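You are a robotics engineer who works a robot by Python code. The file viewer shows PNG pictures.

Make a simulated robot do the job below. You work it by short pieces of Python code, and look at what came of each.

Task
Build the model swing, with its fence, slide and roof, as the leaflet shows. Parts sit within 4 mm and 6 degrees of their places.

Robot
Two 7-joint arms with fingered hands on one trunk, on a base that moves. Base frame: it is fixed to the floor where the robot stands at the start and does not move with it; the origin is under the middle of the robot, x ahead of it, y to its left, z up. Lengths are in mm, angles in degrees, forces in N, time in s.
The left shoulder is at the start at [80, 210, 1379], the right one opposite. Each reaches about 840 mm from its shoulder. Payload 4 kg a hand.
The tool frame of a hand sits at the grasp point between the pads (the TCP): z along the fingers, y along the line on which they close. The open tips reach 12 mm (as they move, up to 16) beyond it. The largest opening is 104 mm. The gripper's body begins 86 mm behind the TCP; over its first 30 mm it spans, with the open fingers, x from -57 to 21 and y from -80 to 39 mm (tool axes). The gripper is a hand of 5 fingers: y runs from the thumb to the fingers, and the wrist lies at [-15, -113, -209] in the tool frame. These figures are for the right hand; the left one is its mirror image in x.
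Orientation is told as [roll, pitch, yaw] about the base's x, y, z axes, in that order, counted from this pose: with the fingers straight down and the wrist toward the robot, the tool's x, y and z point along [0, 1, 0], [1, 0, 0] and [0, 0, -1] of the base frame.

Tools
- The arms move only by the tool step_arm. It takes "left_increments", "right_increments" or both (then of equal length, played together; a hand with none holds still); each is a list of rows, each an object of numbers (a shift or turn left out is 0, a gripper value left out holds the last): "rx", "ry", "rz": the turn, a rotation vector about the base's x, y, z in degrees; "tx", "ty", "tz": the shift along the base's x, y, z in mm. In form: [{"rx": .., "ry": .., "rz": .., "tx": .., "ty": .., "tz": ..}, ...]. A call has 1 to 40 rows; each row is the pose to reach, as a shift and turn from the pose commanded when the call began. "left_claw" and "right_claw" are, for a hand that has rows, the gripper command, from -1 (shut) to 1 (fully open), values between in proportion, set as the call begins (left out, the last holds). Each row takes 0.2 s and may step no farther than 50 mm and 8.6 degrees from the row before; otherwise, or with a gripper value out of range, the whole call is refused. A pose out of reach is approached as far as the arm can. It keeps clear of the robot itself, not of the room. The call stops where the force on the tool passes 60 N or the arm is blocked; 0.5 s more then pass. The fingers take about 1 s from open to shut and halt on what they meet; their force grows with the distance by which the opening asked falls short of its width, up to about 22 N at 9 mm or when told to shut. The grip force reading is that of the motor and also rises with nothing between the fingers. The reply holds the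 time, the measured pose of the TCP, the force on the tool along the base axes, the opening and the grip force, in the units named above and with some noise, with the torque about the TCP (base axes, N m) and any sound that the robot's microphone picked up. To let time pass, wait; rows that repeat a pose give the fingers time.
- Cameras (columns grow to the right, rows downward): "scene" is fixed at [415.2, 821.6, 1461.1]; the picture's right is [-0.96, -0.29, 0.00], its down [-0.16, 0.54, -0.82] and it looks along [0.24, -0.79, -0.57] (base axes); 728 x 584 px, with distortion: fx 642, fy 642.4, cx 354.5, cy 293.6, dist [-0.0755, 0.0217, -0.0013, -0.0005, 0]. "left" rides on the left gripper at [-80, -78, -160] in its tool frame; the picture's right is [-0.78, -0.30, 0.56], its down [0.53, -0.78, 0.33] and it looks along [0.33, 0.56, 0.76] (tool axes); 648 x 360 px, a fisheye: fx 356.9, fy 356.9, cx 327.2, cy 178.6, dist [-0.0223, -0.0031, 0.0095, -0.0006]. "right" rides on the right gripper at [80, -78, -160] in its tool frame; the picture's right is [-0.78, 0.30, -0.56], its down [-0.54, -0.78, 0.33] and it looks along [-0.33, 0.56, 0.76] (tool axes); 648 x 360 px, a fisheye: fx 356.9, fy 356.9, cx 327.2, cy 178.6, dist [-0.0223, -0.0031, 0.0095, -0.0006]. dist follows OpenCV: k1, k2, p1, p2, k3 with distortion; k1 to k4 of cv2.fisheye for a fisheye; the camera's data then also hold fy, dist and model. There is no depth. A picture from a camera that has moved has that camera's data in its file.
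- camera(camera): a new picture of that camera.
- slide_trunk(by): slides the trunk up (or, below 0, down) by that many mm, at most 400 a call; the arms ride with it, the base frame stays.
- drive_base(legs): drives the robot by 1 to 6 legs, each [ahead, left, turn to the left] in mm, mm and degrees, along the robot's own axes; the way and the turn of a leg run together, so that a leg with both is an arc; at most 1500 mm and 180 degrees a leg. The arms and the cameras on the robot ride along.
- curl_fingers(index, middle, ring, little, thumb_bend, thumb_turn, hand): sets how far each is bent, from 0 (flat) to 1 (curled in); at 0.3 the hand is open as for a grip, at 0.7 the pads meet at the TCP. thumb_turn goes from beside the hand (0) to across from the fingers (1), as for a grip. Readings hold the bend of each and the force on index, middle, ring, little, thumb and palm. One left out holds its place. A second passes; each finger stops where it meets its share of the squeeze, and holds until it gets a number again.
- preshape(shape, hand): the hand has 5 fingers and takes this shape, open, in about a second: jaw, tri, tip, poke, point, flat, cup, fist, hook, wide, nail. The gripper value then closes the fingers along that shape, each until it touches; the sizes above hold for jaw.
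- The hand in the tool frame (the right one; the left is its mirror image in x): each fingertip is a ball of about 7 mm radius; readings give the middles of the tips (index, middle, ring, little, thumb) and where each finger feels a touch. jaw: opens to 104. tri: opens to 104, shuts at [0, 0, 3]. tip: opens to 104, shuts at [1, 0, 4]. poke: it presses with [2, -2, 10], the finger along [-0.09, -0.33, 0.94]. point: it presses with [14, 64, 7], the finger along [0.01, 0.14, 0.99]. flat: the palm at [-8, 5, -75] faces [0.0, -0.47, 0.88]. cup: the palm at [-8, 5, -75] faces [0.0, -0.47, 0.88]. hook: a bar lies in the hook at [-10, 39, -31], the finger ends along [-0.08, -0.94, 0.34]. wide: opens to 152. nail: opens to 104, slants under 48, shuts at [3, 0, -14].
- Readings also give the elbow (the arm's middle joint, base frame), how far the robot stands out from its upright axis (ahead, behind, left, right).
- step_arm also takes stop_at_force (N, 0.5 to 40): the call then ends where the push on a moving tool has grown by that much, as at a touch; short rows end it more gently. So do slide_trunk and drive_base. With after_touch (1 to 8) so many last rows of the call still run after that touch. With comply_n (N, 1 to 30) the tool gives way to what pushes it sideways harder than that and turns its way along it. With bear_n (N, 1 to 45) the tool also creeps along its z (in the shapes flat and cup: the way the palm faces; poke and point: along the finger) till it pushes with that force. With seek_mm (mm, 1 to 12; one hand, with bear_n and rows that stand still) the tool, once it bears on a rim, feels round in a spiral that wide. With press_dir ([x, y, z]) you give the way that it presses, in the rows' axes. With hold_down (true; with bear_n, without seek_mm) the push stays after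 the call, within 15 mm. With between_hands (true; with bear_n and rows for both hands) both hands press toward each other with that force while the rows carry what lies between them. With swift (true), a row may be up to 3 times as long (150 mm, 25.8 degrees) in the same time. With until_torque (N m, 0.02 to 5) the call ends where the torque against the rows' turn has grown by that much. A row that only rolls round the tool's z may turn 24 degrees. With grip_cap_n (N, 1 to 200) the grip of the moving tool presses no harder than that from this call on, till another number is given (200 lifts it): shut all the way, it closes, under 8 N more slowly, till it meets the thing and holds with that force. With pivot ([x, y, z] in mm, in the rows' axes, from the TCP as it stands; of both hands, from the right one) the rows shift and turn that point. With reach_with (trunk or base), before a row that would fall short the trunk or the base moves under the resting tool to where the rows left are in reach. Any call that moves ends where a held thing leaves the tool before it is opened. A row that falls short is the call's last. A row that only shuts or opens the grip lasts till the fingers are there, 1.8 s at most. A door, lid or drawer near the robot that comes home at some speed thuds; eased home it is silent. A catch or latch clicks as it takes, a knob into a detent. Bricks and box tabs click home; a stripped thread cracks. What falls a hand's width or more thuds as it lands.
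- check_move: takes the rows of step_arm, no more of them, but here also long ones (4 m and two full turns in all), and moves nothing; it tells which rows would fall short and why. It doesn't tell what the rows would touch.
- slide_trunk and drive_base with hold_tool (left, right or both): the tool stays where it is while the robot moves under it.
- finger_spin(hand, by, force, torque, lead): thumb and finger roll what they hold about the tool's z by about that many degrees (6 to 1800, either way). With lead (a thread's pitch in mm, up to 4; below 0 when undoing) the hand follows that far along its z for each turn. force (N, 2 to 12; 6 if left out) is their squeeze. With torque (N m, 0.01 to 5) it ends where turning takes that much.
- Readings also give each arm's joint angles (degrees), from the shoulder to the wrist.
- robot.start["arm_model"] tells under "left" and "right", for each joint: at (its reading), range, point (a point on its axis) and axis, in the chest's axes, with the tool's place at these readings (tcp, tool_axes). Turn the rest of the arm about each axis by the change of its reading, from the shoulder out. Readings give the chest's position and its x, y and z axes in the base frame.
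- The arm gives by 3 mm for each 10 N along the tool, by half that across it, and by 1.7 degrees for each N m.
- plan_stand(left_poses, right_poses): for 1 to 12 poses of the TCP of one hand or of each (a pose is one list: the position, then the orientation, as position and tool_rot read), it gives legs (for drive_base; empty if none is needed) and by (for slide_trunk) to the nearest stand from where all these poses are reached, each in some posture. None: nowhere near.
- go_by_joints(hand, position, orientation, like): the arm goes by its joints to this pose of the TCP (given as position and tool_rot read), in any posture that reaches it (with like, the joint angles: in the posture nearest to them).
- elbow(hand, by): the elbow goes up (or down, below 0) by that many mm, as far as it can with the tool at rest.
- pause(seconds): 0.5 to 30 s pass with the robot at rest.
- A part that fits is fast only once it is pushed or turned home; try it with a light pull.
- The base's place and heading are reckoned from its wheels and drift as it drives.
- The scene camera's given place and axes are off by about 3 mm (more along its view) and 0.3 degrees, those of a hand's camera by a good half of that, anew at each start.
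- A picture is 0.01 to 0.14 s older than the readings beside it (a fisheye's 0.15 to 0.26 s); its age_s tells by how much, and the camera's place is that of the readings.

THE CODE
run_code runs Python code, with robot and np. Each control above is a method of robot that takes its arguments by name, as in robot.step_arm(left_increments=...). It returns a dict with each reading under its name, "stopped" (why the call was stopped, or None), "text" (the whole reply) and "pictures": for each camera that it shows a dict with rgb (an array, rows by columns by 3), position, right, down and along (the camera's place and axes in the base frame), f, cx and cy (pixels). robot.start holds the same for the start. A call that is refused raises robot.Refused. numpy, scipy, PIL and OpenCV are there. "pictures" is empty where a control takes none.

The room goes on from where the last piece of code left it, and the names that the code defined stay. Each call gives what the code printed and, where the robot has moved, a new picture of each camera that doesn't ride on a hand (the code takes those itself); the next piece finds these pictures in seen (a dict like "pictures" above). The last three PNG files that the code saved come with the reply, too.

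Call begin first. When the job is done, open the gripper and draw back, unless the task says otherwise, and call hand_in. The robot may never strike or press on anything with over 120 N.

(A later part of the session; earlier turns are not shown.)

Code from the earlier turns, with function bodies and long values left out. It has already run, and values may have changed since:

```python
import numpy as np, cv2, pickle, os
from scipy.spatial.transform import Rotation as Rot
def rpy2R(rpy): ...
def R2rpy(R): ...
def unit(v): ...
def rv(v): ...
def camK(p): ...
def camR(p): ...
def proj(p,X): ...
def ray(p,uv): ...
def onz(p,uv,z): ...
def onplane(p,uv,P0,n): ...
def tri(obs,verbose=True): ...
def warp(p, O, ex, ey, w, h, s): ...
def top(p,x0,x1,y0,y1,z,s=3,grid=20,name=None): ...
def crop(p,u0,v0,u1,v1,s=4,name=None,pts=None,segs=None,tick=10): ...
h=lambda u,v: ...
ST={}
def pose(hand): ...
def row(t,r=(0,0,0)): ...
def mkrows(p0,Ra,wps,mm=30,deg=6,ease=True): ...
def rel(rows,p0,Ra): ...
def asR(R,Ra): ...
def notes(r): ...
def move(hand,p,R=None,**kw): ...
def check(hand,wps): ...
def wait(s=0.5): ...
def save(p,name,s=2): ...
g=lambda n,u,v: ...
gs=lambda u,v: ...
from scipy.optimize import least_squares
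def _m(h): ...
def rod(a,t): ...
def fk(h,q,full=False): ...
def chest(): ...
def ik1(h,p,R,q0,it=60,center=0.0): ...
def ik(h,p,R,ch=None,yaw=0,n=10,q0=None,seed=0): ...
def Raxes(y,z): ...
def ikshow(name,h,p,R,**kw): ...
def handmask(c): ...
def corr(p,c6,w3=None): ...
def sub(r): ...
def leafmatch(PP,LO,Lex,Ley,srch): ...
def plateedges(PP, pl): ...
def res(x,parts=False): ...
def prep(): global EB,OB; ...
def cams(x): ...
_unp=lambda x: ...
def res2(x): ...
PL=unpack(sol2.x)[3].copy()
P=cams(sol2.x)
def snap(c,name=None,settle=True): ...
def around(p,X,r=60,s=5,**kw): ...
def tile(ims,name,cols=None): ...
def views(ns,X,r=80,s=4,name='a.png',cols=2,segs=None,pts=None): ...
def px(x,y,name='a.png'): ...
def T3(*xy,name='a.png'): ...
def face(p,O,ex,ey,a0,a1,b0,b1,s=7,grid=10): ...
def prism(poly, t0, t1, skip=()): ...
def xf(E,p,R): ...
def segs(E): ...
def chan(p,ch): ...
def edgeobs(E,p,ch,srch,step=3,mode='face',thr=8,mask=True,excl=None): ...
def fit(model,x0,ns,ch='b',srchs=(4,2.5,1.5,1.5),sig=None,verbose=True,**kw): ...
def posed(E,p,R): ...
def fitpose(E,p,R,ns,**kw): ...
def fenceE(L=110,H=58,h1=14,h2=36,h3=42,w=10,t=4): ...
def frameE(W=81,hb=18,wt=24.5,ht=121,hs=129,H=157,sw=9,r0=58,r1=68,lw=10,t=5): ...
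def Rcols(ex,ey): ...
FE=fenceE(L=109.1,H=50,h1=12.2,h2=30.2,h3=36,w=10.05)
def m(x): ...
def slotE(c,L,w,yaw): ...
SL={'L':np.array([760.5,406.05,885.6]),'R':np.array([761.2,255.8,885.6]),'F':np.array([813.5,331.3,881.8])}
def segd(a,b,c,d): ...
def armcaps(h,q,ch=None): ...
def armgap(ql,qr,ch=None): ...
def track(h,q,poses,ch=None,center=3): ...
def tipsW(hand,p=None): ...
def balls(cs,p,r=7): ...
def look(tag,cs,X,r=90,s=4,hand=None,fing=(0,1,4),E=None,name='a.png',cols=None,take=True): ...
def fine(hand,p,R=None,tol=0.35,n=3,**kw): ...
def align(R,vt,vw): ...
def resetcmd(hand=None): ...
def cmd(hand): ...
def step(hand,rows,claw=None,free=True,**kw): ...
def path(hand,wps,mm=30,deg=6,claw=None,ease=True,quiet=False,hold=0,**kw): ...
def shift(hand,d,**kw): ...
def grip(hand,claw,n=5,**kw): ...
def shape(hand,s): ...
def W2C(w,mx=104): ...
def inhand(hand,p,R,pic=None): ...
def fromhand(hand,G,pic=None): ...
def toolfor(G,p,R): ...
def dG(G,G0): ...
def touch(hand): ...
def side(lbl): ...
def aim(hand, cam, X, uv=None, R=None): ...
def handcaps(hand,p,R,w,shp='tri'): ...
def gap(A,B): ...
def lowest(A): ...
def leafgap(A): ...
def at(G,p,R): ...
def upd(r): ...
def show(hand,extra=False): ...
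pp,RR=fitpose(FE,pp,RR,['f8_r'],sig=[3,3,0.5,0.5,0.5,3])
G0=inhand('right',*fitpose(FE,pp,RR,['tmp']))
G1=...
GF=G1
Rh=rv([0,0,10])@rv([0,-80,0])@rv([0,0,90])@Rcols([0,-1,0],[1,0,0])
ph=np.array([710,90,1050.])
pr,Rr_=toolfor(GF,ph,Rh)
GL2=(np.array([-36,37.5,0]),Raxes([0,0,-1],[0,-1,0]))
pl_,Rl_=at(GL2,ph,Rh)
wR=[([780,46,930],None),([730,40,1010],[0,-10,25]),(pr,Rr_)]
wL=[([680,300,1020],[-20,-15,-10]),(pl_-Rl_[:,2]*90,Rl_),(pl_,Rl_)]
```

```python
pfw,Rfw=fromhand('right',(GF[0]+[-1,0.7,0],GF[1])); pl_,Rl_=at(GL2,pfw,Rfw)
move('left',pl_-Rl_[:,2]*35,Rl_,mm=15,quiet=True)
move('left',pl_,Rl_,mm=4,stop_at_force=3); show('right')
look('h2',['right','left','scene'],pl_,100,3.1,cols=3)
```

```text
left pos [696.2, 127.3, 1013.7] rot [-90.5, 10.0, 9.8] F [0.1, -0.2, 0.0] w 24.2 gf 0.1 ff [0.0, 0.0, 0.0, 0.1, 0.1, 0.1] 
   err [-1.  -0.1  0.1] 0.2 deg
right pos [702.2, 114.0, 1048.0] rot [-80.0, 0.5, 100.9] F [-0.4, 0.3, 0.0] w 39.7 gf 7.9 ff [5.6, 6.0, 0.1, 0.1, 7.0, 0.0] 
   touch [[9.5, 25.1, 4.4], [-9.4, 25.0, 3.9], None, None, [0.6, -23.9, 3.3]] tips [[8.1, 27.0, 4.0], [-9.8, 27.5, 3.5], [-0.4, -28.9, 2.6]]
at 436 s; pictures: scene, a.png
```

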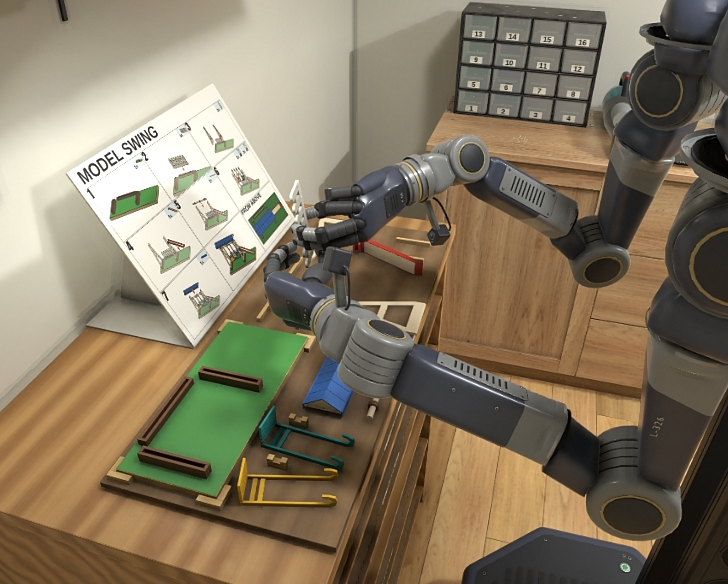

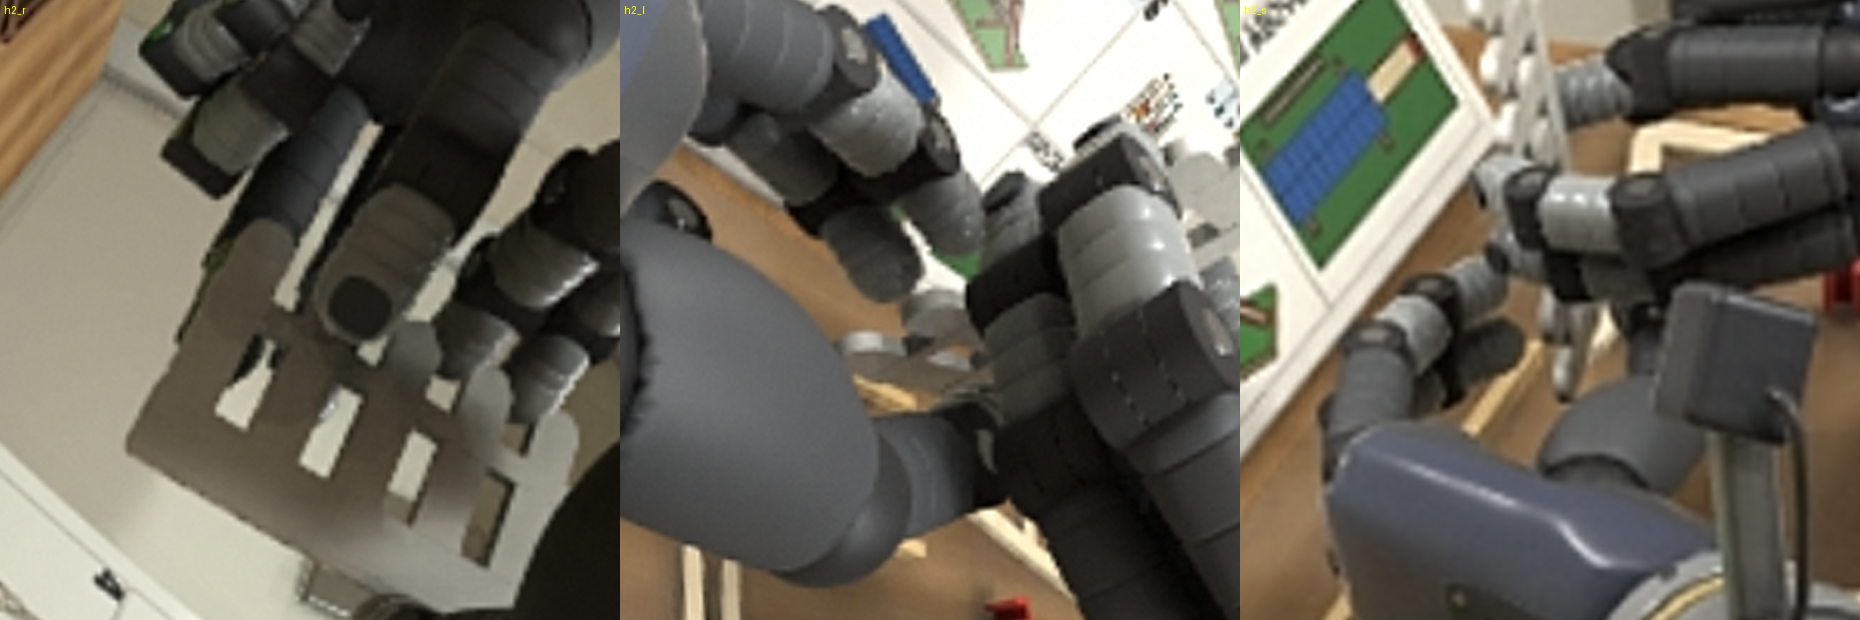

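```python
grip('left',-1,n=10,grip_cap_n=7); show('right')
grip('left',-1,n=4,grip_cap_n=12); show('right')
look('h3',['right','left','scene'],pl_,100,3.1,cols=3)
```

```text
left pos [696.5, 127.3, 1013.9] rot [-90.4, 10.1, 9.8] F [0.3, 0.0, -0.4] w 1.4 gf 6.7 ff [2.9, 3.6, 0.0, 0.0, 6.0, 0.1] 
   touch [[-8.4, 0.1, 4.2], [8.6, -0.4, 4.5], None, None, [0.2, -4.1, 1.8]] tips [[-9.2, 5.1, 3.6], [8.9, 5.4, 4.5], [0.2, -10.0, 2.5]]
right pos [702.2, 113.9, 1048.0] rot [-79.9, 0.6, 100.9] F [-0.7, 0.2, -0.4] w 39.7 gf 7.7 ff [5.8, 5.8, 0.0, 0.0, 7.0, 0.0] 
   touch [[8.9, 24.8, 4.0], [-9.8, 24.7, 4.2], None, None, [-0.1, -23.7, 3.4]] tips [[8.1, 27.0, 4.0], [-9.8, 27.5, 3.5], [-0.4, -28.9, 2.6]]
left pos [696.5, 127.3, 1013.9] rot [-90.4, 10.1, 9.8] F [0.6, 0.2, 0.4] w 0.0 gf 11.8 ff [4.9, 6.5, 0.0, 0.0, 11.1, 0.0] 
   touch [[-8.0, 0.0, 4.4], [7.7, -1.4, 3.4], None, None, [-0.1, -3.2, 2.4]] tips [[-7.7, 4.8, 3.9], [9.2, 4.0, 3.6], [0.1, -9.1, 3.4]]
right pos [702.2, 113.9, 1048.0] rot [-79.9, 0.6, 100.9] F [-0.5, -0.1, 0.8] w 39.7 gf 8.2 ff [5.8, 6.1, 0.0, 0.1, 7.0, 0.1] 
   touch [[8.9, 24.9, 4.0], [-10.9, 24.8, 3.7], None, None, [0.0, -24.4, 2.9]] tips [[8.1, 27.0, 4.0], [-9.8, 27.5, 3.5], [-0.4, -28.9, 2.6]]
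at 440 s; pictures: scene, a.png
```

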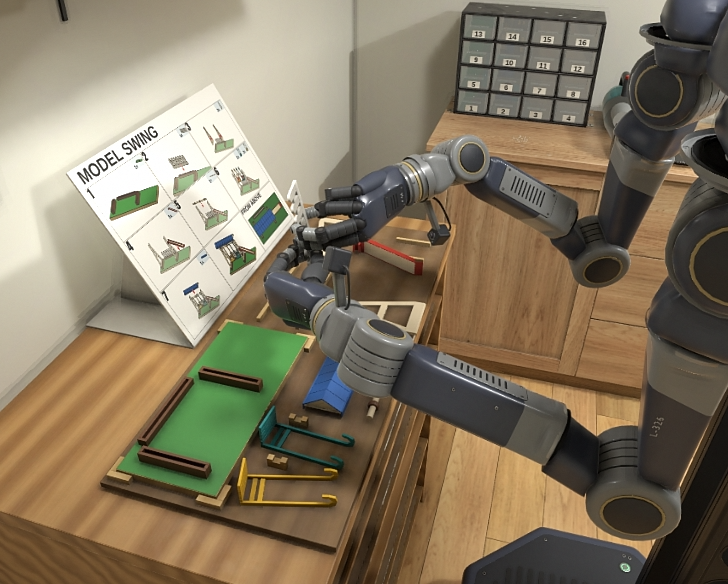

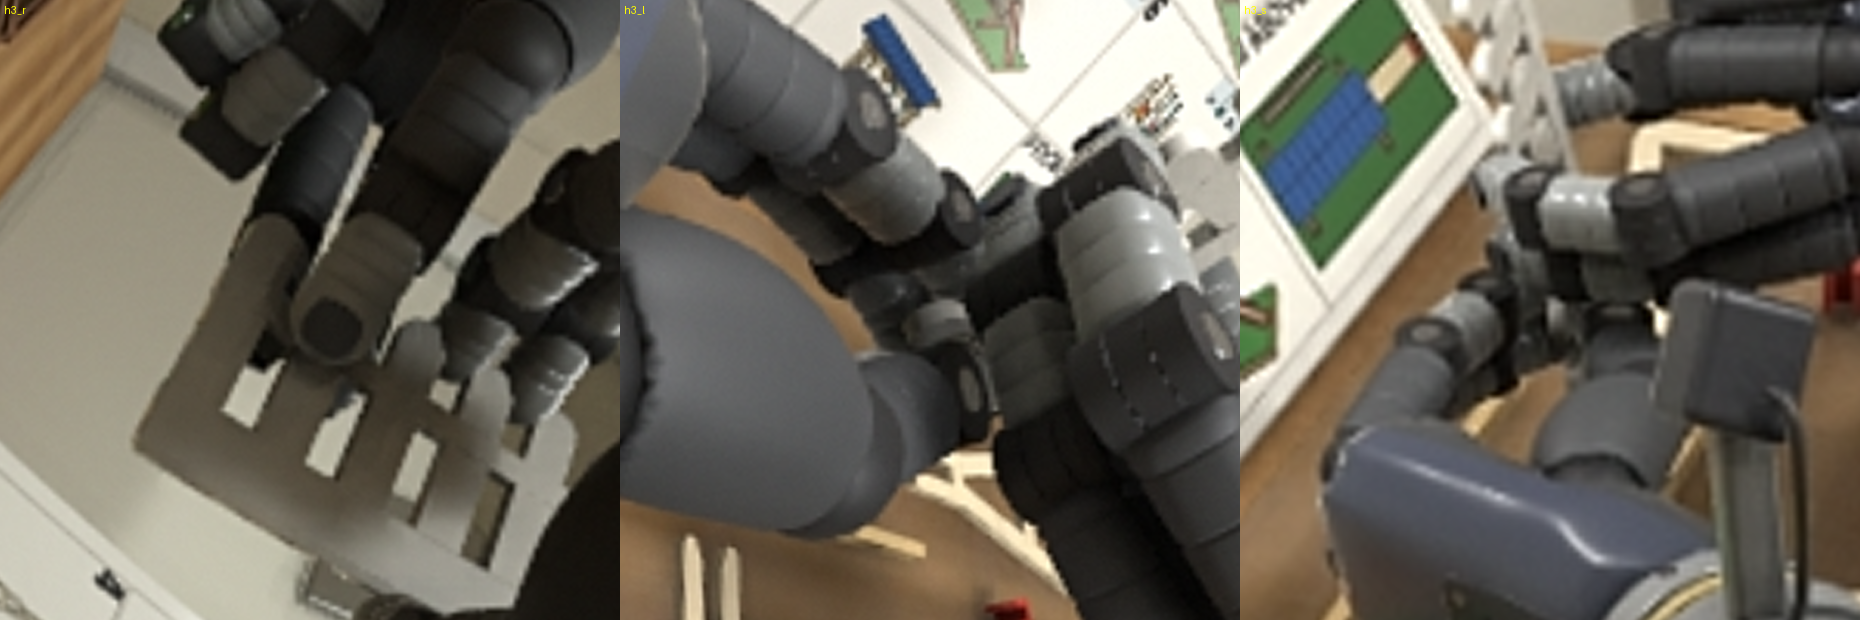

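```python
grip('right',W2C(60),n=5); show('left')
pr,Rr_=cmd('right')
move('right',pr-Rr_[:,2]*35,mm=6,quiet=True); show('left')
move('right',pr-Rr_[:,2]*40+[0,-90,0],mm=20,quiet=True)
GF2=(-GL2[1].T@GL2[0],GL2[1].T); GF2=(GF2[0]+[0,-2,0],GF2[1])
path('left',[([720,230,1020],[-45,5,5]),([790,365,960],[0,0,0])],mm=20,deg=5)
look('h4',['left','scene'],fromhand('left',GF2)[0]+[0,0,20],130,3,E=xf(FE,*fromhand('left',GF2)))
```

```text
right pos [702.2, 114.0, 1048.0] rot [-80.0, 0.5, 100.9] F [-0.6, 0.1, -0.8] w 60.8 gf 0.0 ff [0.1, 0.0, 0.1, 0.0, 0.1, 0.0] 
left pos [696.4, 127.3, 1014.0] rot [-90.5, 10.1, 9.7] F [0.8, 0.3, -0.3] w 0.1 gf 12.1 ff [5.3, 5.7, 0.1, 0.0, 11.2, 0.0] 
   touch [[-9.0, -0.6, 3.0], [9.4, -1.4, 4.0], None, None, [-0.4, -4.2, 3.6]] tips [[-8.7, 5.0, 3.7], [10.2, 4.3, 4.5], [0.1, -9.1, 3.4]]
left pos [696.4, 127.3, 1014.0] rot [-90.5, 10.1, 9.7] F [-0.7, 0.4, 0.3] w 0.1 gf 11.9 ff [5.4, 5.7, 0.1, 0.0, 11.2, 0.0] 
   touch [[-8.8, 0.3, 2.5], [9.5, -0.7, 3.8], None, None, [0.0, -3.7, 3.3]] tips [[-8.7, 5.0, 3.7], [10.2, 4.3, 4.5], [0.1, -9.1, 3.4]]
left pos [790.7, 363.8, 960.0] rot [-0.2, 0.0, 0.2] F [-0.2, -0.2, -0.1] w 0.0 gf 12.3 ff [5.4, 6.2, 0.0, 0.1, 11.5, 0.0] 
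   touch [[-8.9, -0.4, 4.1], [8.3, -0.2, 4.1], None, None, [0.8, -4.4, 3.3]] tips [[-6.9, 5.5, 4.6], [10.2, 4.3, 4.5], [0.1, -9.1, 3.4]]
   err [ 0.7 -1.2  0. ] 0.3 deg
at 454 s; pictures: scene, a.png
```

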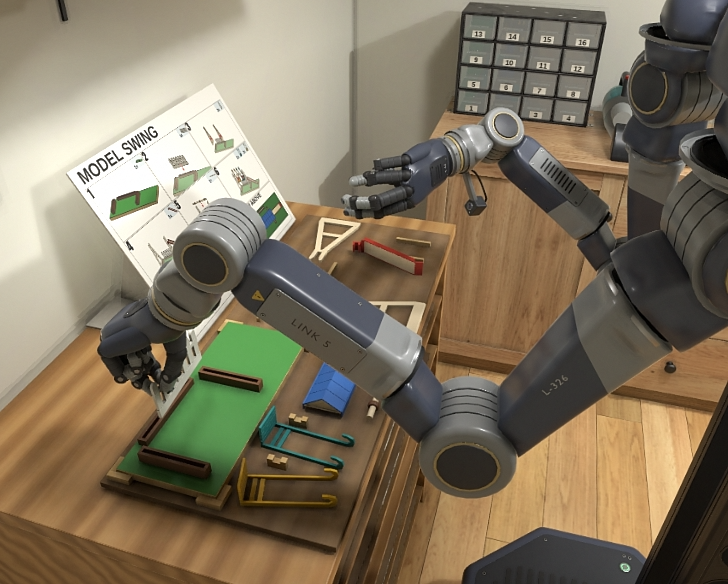

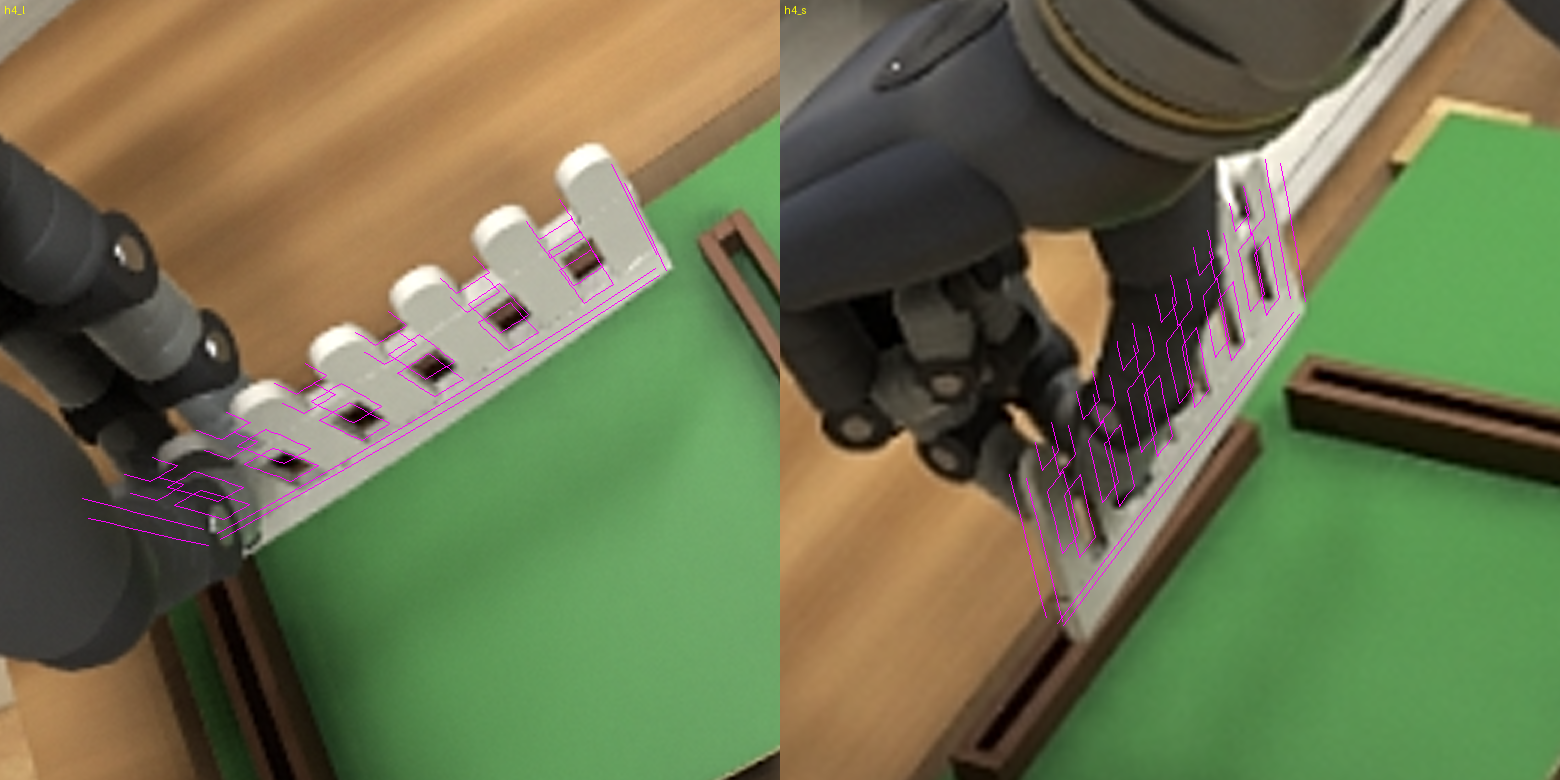

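```python
pr,Rr_=aim('right',np.array([640,215,1075.]),[808,330,905],uv=(170,150),R=[0,-10,20]); print(pr,R2rpy(Rr_))
print(gap(handcaps('right',pr,Rr_,10),handcaps('left',*pose('left'),4)),leafgap(handcaps('right',pr,Rr_,10)),lowest(handcaps('right',pr,Rr_,10)))
check('right',[([700,0,1030],[-30,-10,60]),(pr,Rr_)])
```

```text
[790.8 207.2 951.4] [  6.2 -23.1  21.4]
(np.float64(70.1), 'cam', 'cam') (np.float64(93.9), 'rg2') (np.float64(935.5), 'th0')
every row is in reach
right fingertips at the last pose, as now bent (base frame): [[819.0, 228.0, 963.0], [827.0, 212.0, 961.0], [776.0, 168.0, 996.0], [777.0, 155.0, 1001.0], [758.0, 195.0, 933.0]]
at 454 s; pictures: scene
```

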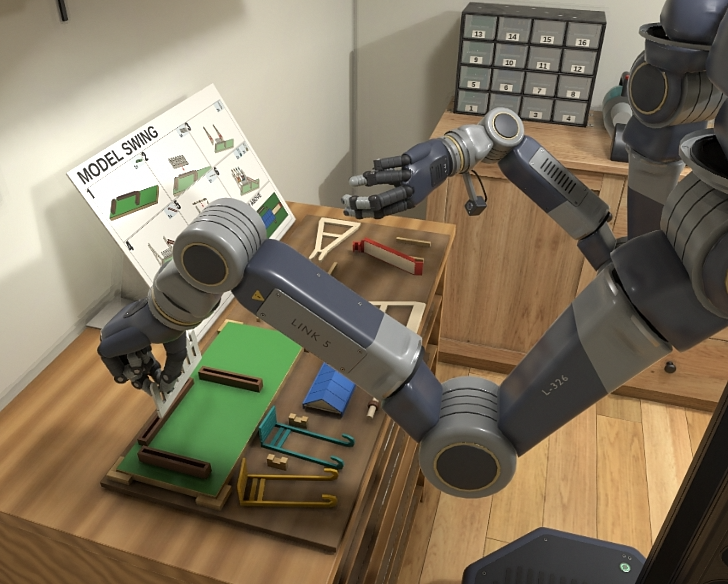

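```python
path('right',[([700,0,1030],[-30,-10,60]),(pr+[-15,-10,-5],Rr_)],claw=W2C(40))
look('h5',['left','right','scene'],fromhand('left',GF2)[0]+[0,0,10],120,2.6,cols=3)
pp,RR=fitpose(FE,*fromhand('left',GF2),['h5_r','h5_l','h5_s'],srchs=(7,6,4,3,2,1.5))
look('h5',['left','right','scene'],fromhand('left',GF2)[0]+[0,0,10],120,2.6,cols=3,E=xf(FE,pp,RR),take=False,name='b.png')
```

```text
right pos [773.3, 197.5, 945.5] rot [5.9, -23.0, 21.5] F [-0.6, 0.1, -0.5] w 41.5 gf 0.0 ff [0.1, 0.0, 0.0, 0.1, 0.0, 0.1] 
   err [-2.5  0.3 -0.9] 0.3 deg
fit [-3.9, -0.15, 0.07, -1.26, 6.67, 1.93] 
  sd [0.05, 0.07, 0.09, 0.12, 0.15, 0.09] {'h5_r': (91, 0.26), 'h5_l': (91, 0.18), 'h5_s': (75, 0.33)}
at 462 s; pictures: scene, a.png, b.png
```

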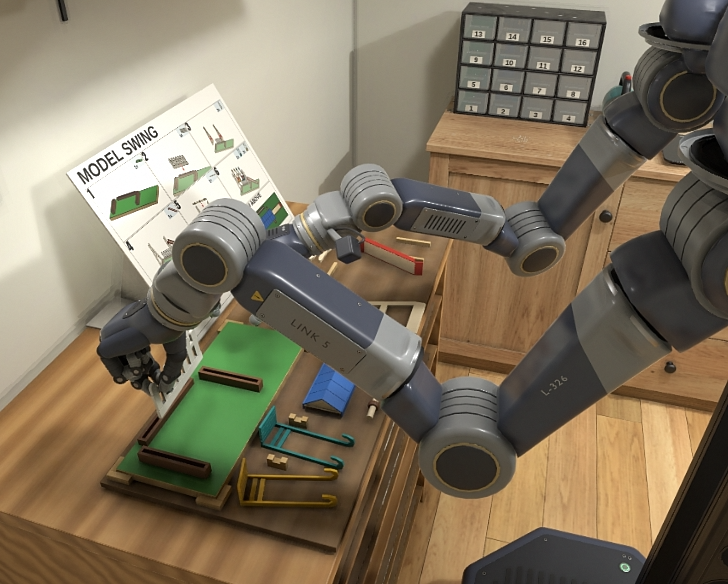

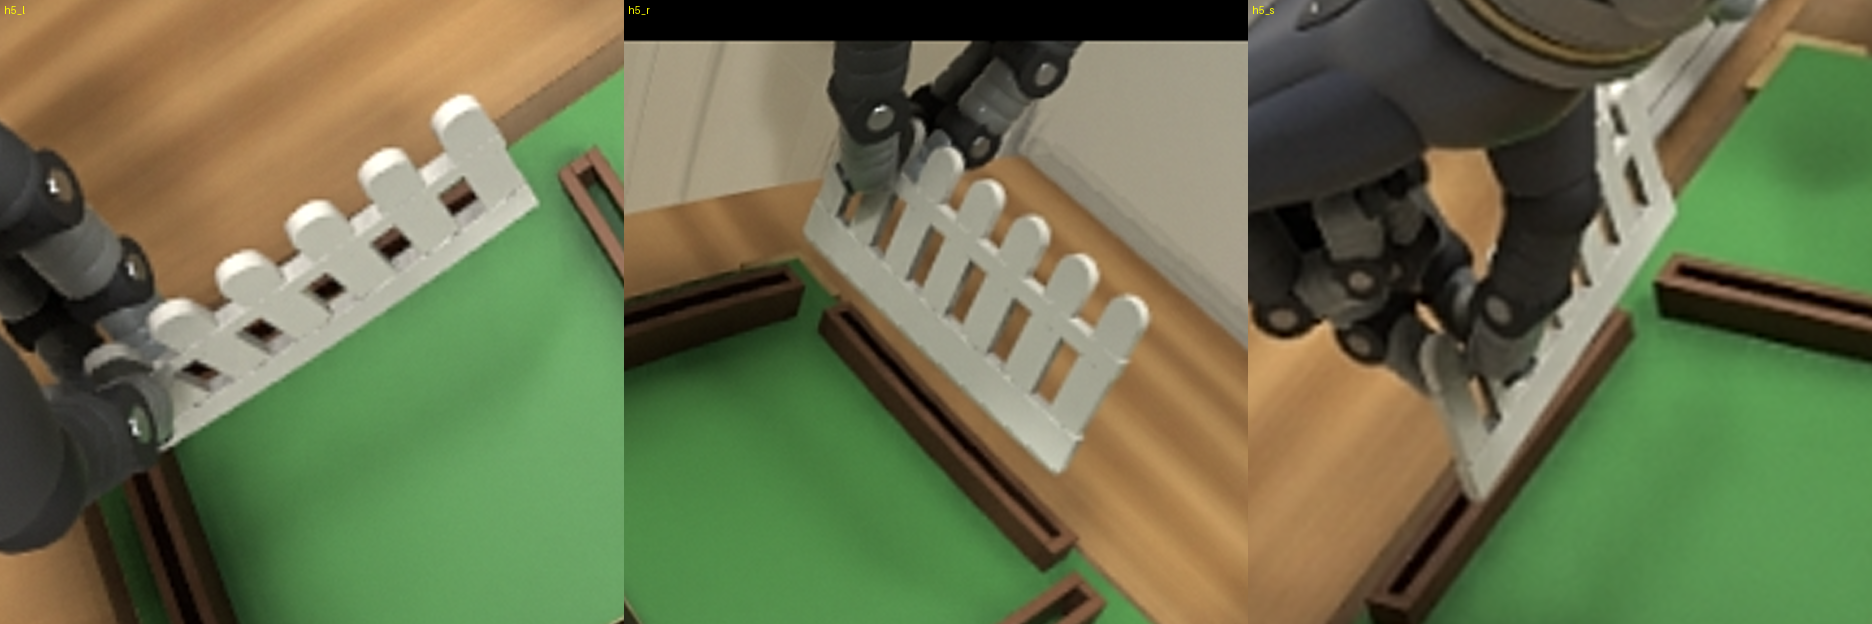

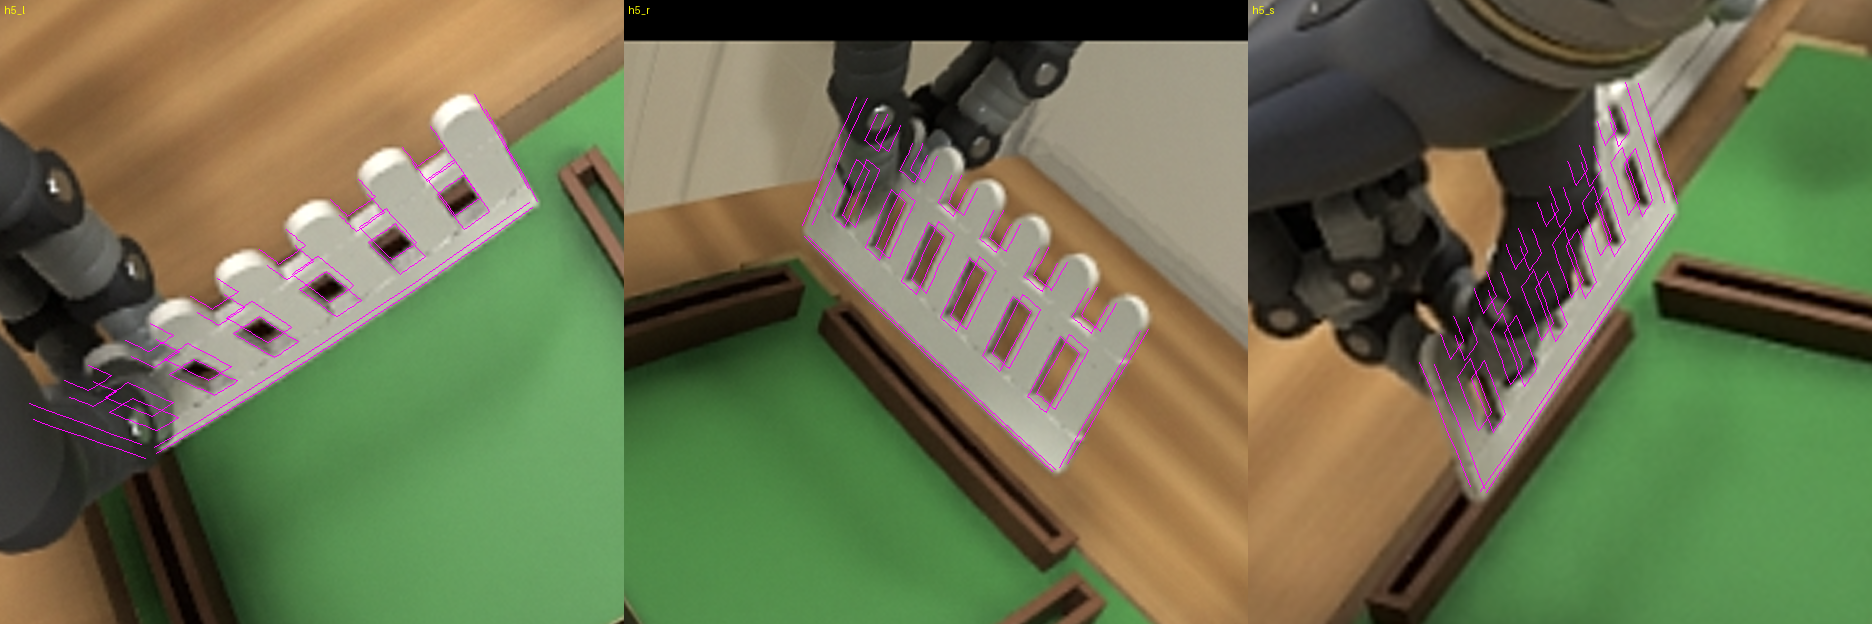

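```python
lib15=r'''
_chan0=chan
def chan(p,ch):
    if ch=='green':
        f=p['rgb'].astype(float); return (f[...,1]-f[...,0])/(f.sum(2)+30)*400
    return _chan0(p,ch)
def slotE(c,L,w,yaw): return xf(prism([(-L/2,-w/2),(-L/2,w/2),(L/2,w/2),(L/2,-w/2)],-1,0)[::2],np.array(c),rv([0,0,yaw]))
SLOTS=slotE(SL['L'],80.6,5.45,0.3)+slotE(SL['R'],80.6,5.45,0.3)+slotE(SL['F'],110.7,4.45,90.3)
PLATE=xf(prism([(-PL[4],-PL[5]),(PL[4],-PL[5]),(PL[4],PL[5]),(-PL[4],PL[5])],-1,0)[::2],PL[:3],rv([0,0,PL[3]]))
def register(n,sig=(0.12,1.2),srchs=(3,2,1.5),slots=True,verbose=True):
    p0=P[n].get('orig',P[n]); x=np.zeros(6); sg=np.array([sig[0]]*3+[sig[1]]*3)
    for srch in srchs:
        p=corr(p0,x); X=[];U=[];N=[]
        for E,ch,thr in [(SLOTS if slots is True else slots,'r',14),(PLATE,'green',25)]:
            for k,f,u,nn in edgeobs(E,p,ch,srch,step=4,mode='all',thr=thr): X.append(E[k][0]+(E[k][1]-E[k][0])*f); U.append(u); N.append(nn)
        if len(X)<8: print(n,'not registered'); return
        X,U,N=map(np.array,(X,U,N)); f=lambda x:((proj(corr(p0,x),X)-U)*N).sum(1)
        s=least_squares(lambda x:np.r_[f(x)*0.5,x/sg*0.15],x,loss='cauchy',f_scale=max(0.2,srch/8)); x=s.x
    q=corr(p0,x); q['orig']=p0; P[n]=q; c=np.array([775,330,890.]); d=(c-q['position'])@camR(q).T@camR(p0)+p0['position']-c
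    q['shift']=d
    if verbose: print(n,'registered: n',len(X),'med %.2f'%np.median(abs(f(x))),'model seen shifted by',d.round(1))
def report(p,R,pt,Rt):
    print('part minus target: shift',(p-pt).round(2).tolist(),'turn',Rot.from_matrix(R@Rt.T).as_rotvec(degrees=True).round(2).tolist())
def goal(hand,p,R,pt,Rt):
    # tool pose (in its own readings) that brings the part from (p,R) to (pt,Rt)
    return toolfor(inhand(hand,p,R),pt,Rt)
'''
open('lib15.py','w').write(lib15); exec(lib15)
for n in ['h5_l','h5_r','h5_s']: register(n)
pp,RR=fitpose(FE,pp,RR,['h5_r','h5_l','h5_s'],srchs=(2,1.5))
RFt=rv([0,0,0.3])@Rcols([0,-1,0],[0,0,1]); pFt=SL['F']+[0,0,5]
GF2=inhand('left',pp,RR)
move('left',*goal('left',pp,RR,pFt,RFt),mm=8,deg=2)
def measure(tag,E,G,hand,cs=('left','right','scene'),ch='b',srchs=(3,2,1.5),dz=10,r=120,**kw):
    wait(0.5); ns=[]
    for c in cs: snap(c,tag+'_'+c[0],False); ns.append(tag+'_'+c[0]); register(ns[-1],**kw)
    p,R=fitpose(E,*fromhand(hand,G),ns,ch=ch,srchs=srchs)
    look(tag,cs,p+[0,0,dz],r,310/r,cols=3,E=xf(E,p,R),take=False); return p,R
pp,RR=measure('h6',FE,GF2,'left'); report(pp,RR,pFt,RFt); dG(inhand('left',pp,RR),GF2)
```

```text
h5_l registered: n 134 med 0.17 model seen shifted by [-0.1 -0.3  0.7]
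h5_r registered: n 226 med 0.15 model seen shifted by [ 1.3  0.4 -0.2]
h5_s registered: n 261 med 0.15 model seen shifted by [ 0.  -0.1  0. ]
fit [0.22, 0.43, -0.93, 0.06, -0.07, 0.14] 
  sd [0.05, 0.06, 0.07, 0.11, 0.12, 0.07] {'h5_r': (93, 0.18), 'h5_l': (91, 0.17), 'h5_s': (76, 0.19)}
left pos [815.5, 365.6, 926.9] rot [1.4, -6.6, -1.9] F [-1.1, 0.7, -0.2] w 0.2 gf 11.9 ff [5.5, 6.0, 0.0, 0.0, 11.6, 0.1] 
   touch [[-9.5, 0.0, 3.0], [9.5, -1.1, 3.5], None, None, [1.0, -3.9, 3.1]] tips [[-7.6, 5.0, 3.9], [10.2, 4.3, 4.5], [-0.2, -9.4, 2.3]]
   err [-0.3 -0.5  0.5] 0.1 deg
h6_l registered: n 136 med 0.22 model seen shifted by [-0.8 -0.3 -0.1]
h6_r registered: n 210 med 0.16 model seen shifted by [ 1.3  0.5 -0.3]
h6_s registered: n 261 med 0.14 model seen shifted by [ 0.3 -0.5 -0.4]
fit [0.73, 0.12, 0.05, 0.86, 0.3, 0.41] 
  sd [0.08, 0.09, 0.12, 0.19, 0.12, 0.13] {'h6_l': (86, 0.13), 'h6_r': (76, 0.17), 'h6_s': (70, 0.16)}
part minus target: shift [0.45, -0.08, 0.64] turn [0.95, 0.27, 0.39]
in-hand change: shift [0.1 0.7 0. ] turn (tool axes) [ 0.3  0.9 -0.3]
at 464 s; pictures: scene, a.png
```

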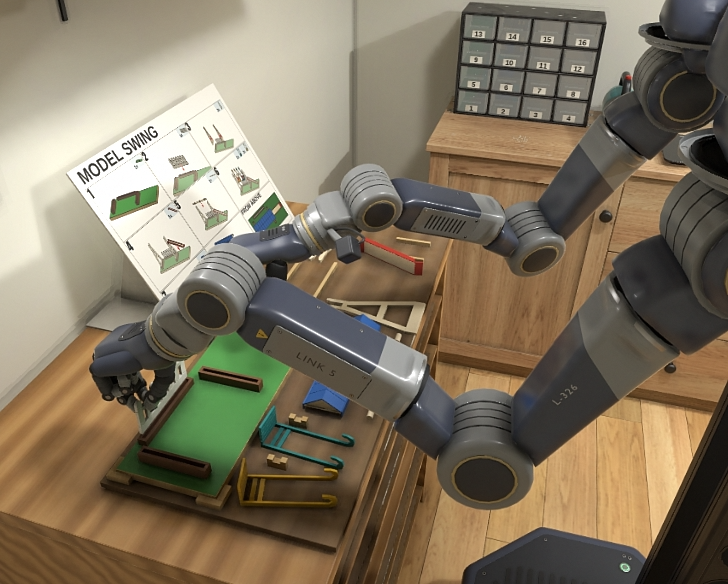

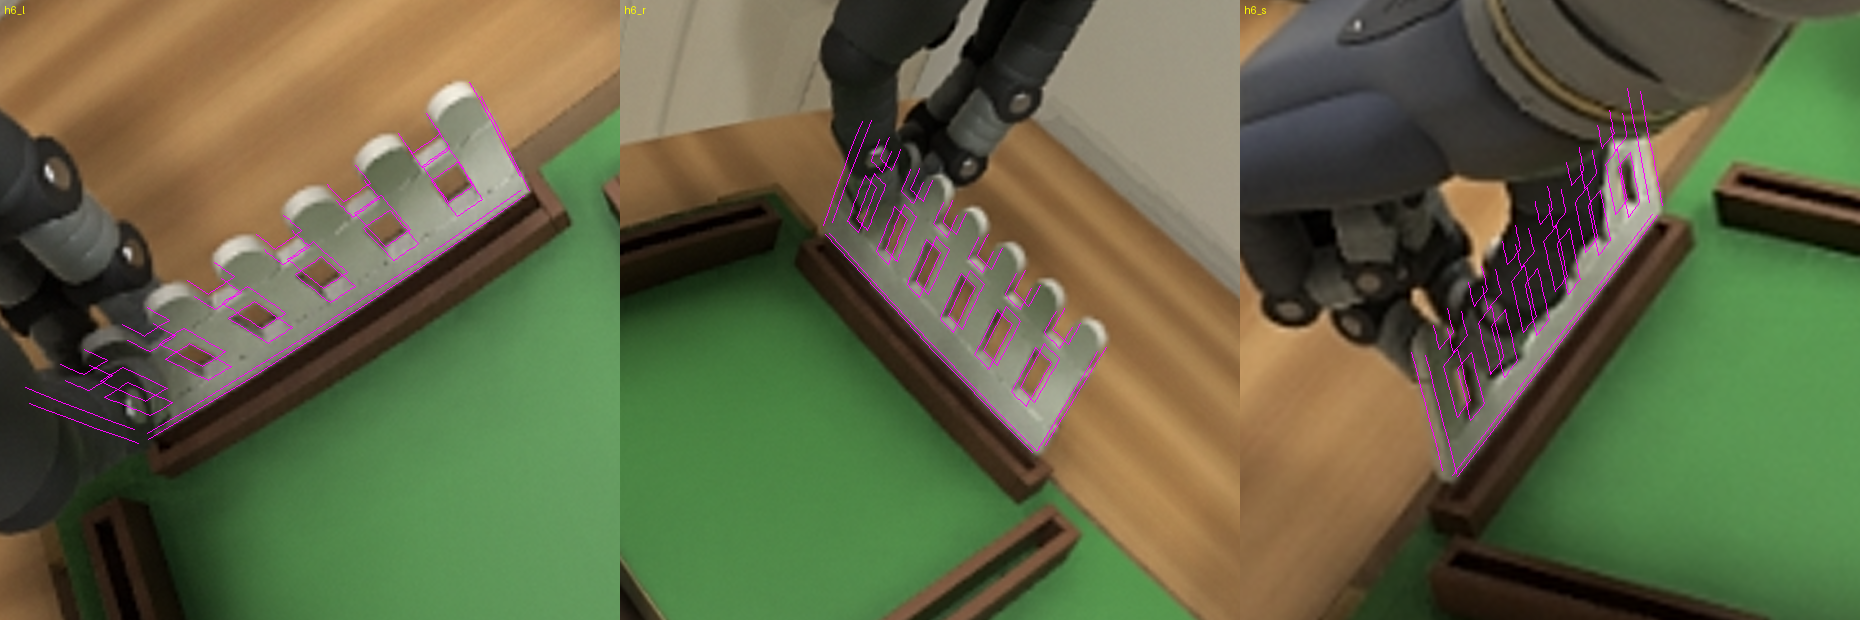

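```python
GF2=inhand('left',pp,RR)
pt,Rt=toolfor(GF2,SL['F']+[0,0,2],RFt)
path('left',[(pt,Rt),(pt+[0,0,-12.5],Rt)],mm=1.2,deg=0.5,ease=False,stop_at_force=3)
pp,RR=measure('h7',FE,GF2,'left',verbose=False); report(pp,RR,SL['F']+[0,0,-10.2],RFt); print(ST['left_mean force'])
```

```text
>> stopped in row 15 (left hand): the force on the tool changed by as much as was asked; the commanded pose now lies on the row's line, as far along as the tool got
left pos [814.6, 365.9, 910.9] rot [0.3, -6.8, -2.0] F [0.6, 0.3, 0.2] w 0.2 gf 12.0 ff [5.8, 6.4, 0.0, 0.0, 11.7, 0.0] STOPPED
   touch [[-9.7, 0.2, 2.9], [9.3, -1.1, 4.3], None, None, [0.7, -4.1, 2.9]] tips [[-7.6, 5.0, 3.9], [10.2, 4.3, 4.5], [0.7, -10.4, 2.3]]
   err [-0.5 -0.6  0.6] 0.2 deg
fit [-0.32, -0.33, 0.43, -0.36, -0.62, -0.36] 
  sd [0.11, 0.13, 0.2, 0.23, 0.16, 0.13] {'h7_l': (81, 0.22), 'h7_r': (40, 0.17), 'h7_s': (55, 0.75)}
part minus target: shift [-0.79, -0.96, 0.84] turn [-0.51, -0.5, -0.2]
[0.56, 0.24, 0.56]
at 469 s; pictures: scene, a.png
```

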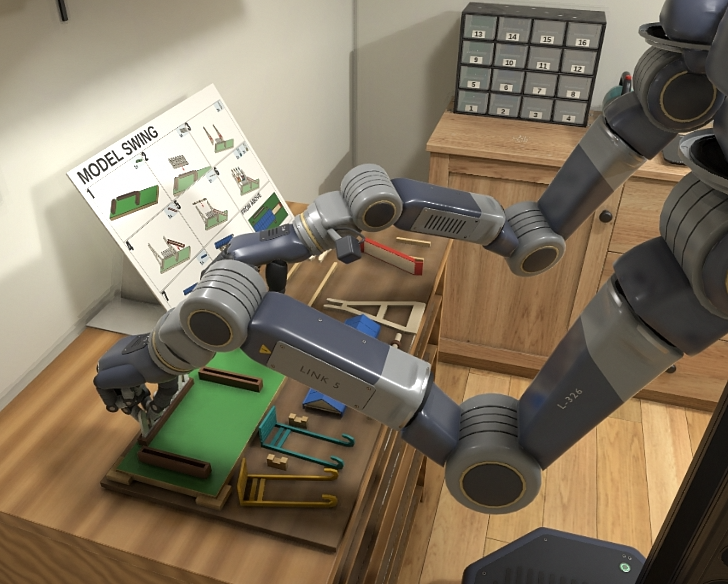

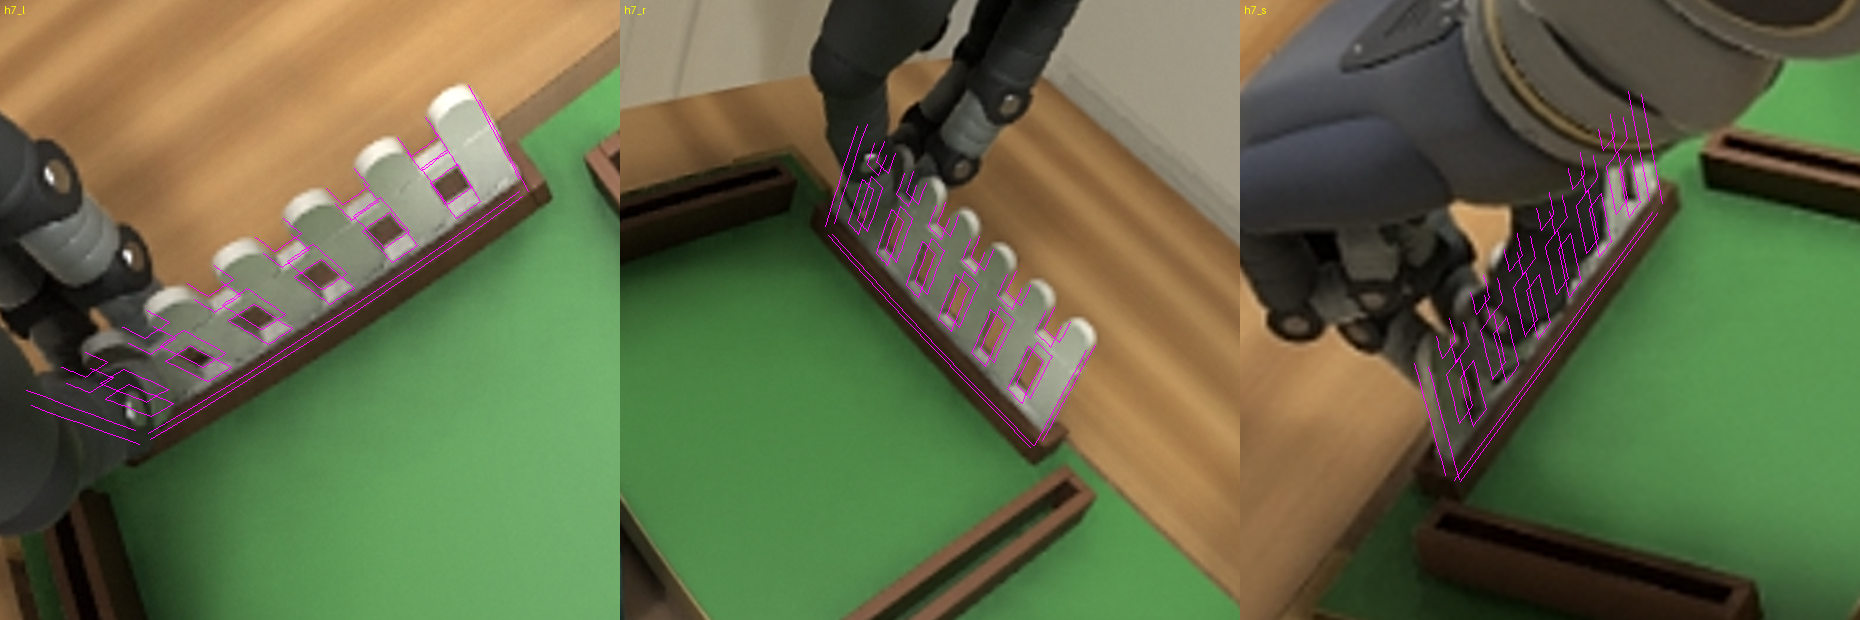

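```python
shift('left',[0,0,-3],mm=0.6,ease=False,stop_at_force=4)
grip('left',W2C(20),n=5)
shift('left',[0,0,30],mm=6,quiet=True)
move('left',[760,400,1000],[0,-5,0],quiet=True)
wait(); ns=[]
for c in ('left','right','scene'): snap(c,'h8_'+c[0],False); ns.append('h8_'+c[0]); register(ns[-1])
FE2=[e for e in FE if max(e[0][1],e[1][1])>11 and abs(e[0][0])<54]
pp,RR=fitpose(FE2,SL['F']+[0,0,-10.2],RFt,ns,srchs=(2,1.5)); report(pp,RR,SL['F']+[0,0,-10.2],RFt)
look('h8',('left','right','scene'),pp+[0,0,20],120,2.6,cols=3,take=False)
```

```text
left pos [814.7, 366.3, 910.4] rot [0.4, -6.9, -2.1] F [-0.1, -0.2, 3.7] w 0.2 gf 11.6 ff [6.7, 6.1, 0.1, 0.0, 12.4, 0.0] 
   touch [[-8.7, -0.2, 3.5], [8.7, -1.1, 3.6], None, None, [-0.4, -4.5, 3.8]] tips [[-9.3, 4.0, 4.7], [10.2, 4.3, 4.5], [-0.1, -10.6, 3.2]]
   err [0.1 0.4 2.5] 0.2 deg
left pos [814.3, 366.1, 908.5] rot [0.3, -6.8, -2.0] F [-0.2, -0.8, 0.1] w 21.0 gf 0.0 ff [0.0, 0.1, 0.1, 0.0, 0.0, 0.0] 
h8_l registered: n 212 med 0.17 model seen shifted by [-0.1 -1.   1. ]
h8_r registered: n 191 med 0.19 model seen shifted by [ 1.2  0.5 -0.3]
h8_s registered: n 264 med 0.19 model seen shifted by [-0.4  0.6  0.6]
fit [0.91, -0.63, 1.51, 0.12, -4.47, -0.06] 
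  sd [0.41, 0.16, 0.21, 0.29, 0.87, 0.18] {'h8_l': (33, 0.15), 'h8_r': (44, 0.11), 'h8_s': (25, 0.26)}
part minus target: shift [0.91, -0.63, 1.51] turn [0.12, -4.47, -0.06]
at 476 s; pictures: scene, a.png
```

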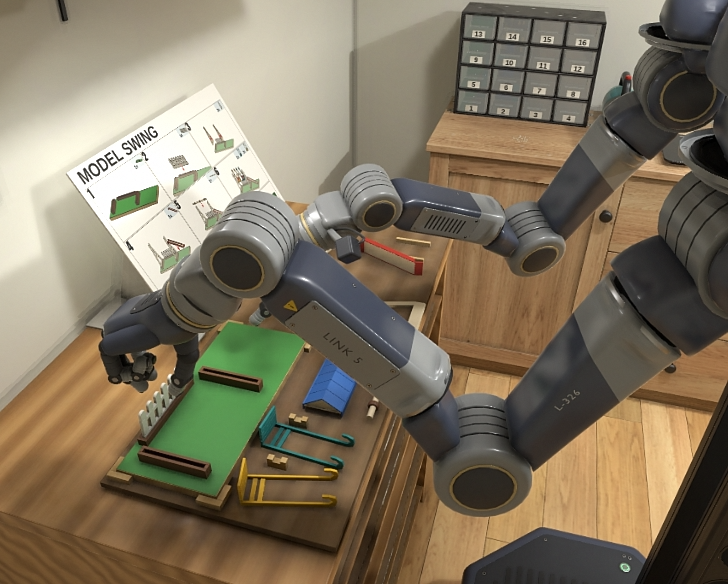

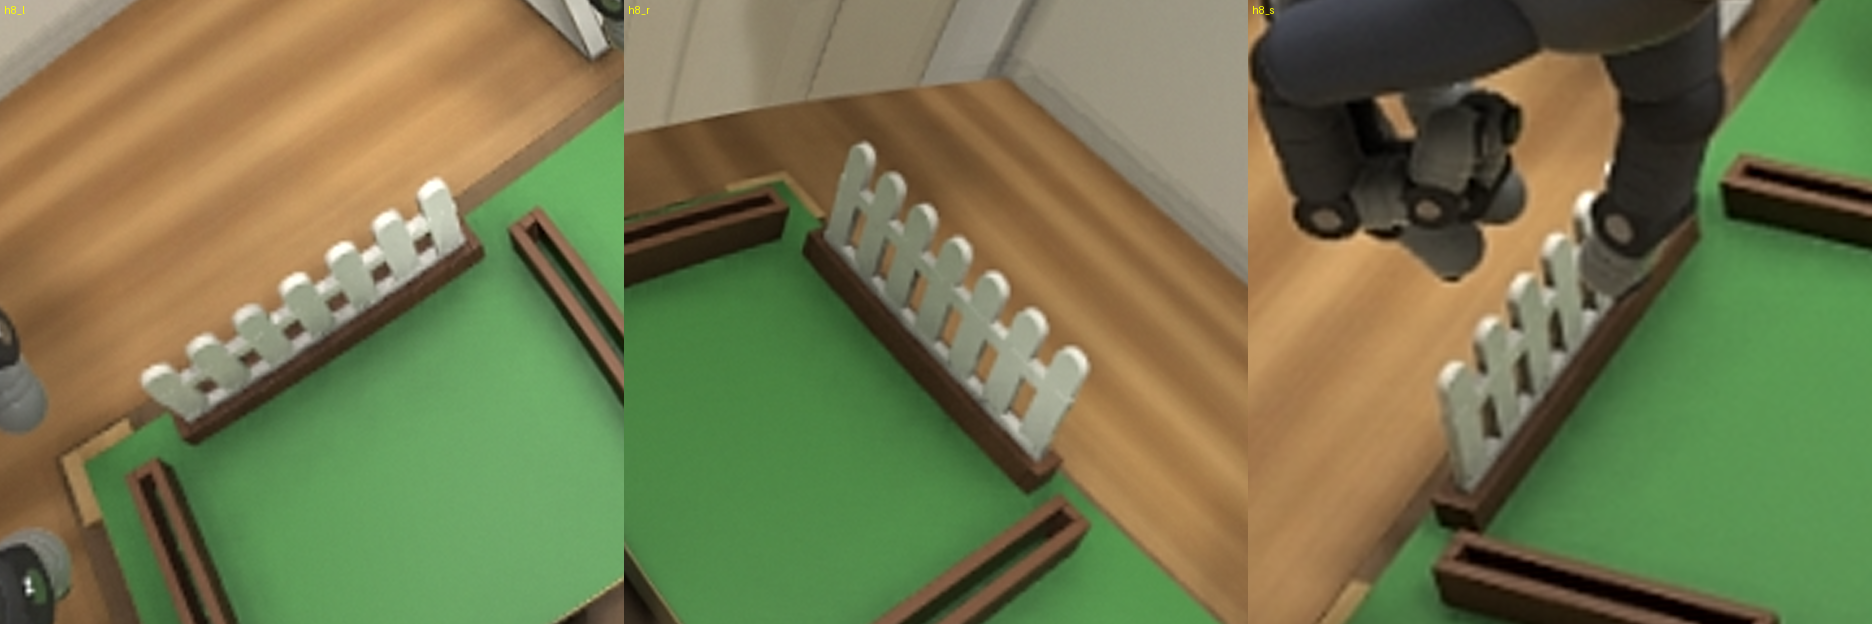

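```python
move('right',[640,-90,960],[0,0,0],quiet=True)
move('left',[620,160,970],[0,0,0],quiet=True)
wait()
for c in ('left','right','scene'): snap(c,'a1_'+c[0],False)
tile([top(P[n],520,760,-90,110,865,s=3.5,grid=20) for n in ['a1_l','a1_r']],'a.png')
```

```text
at 484 s; pictures: scene, a.png
```

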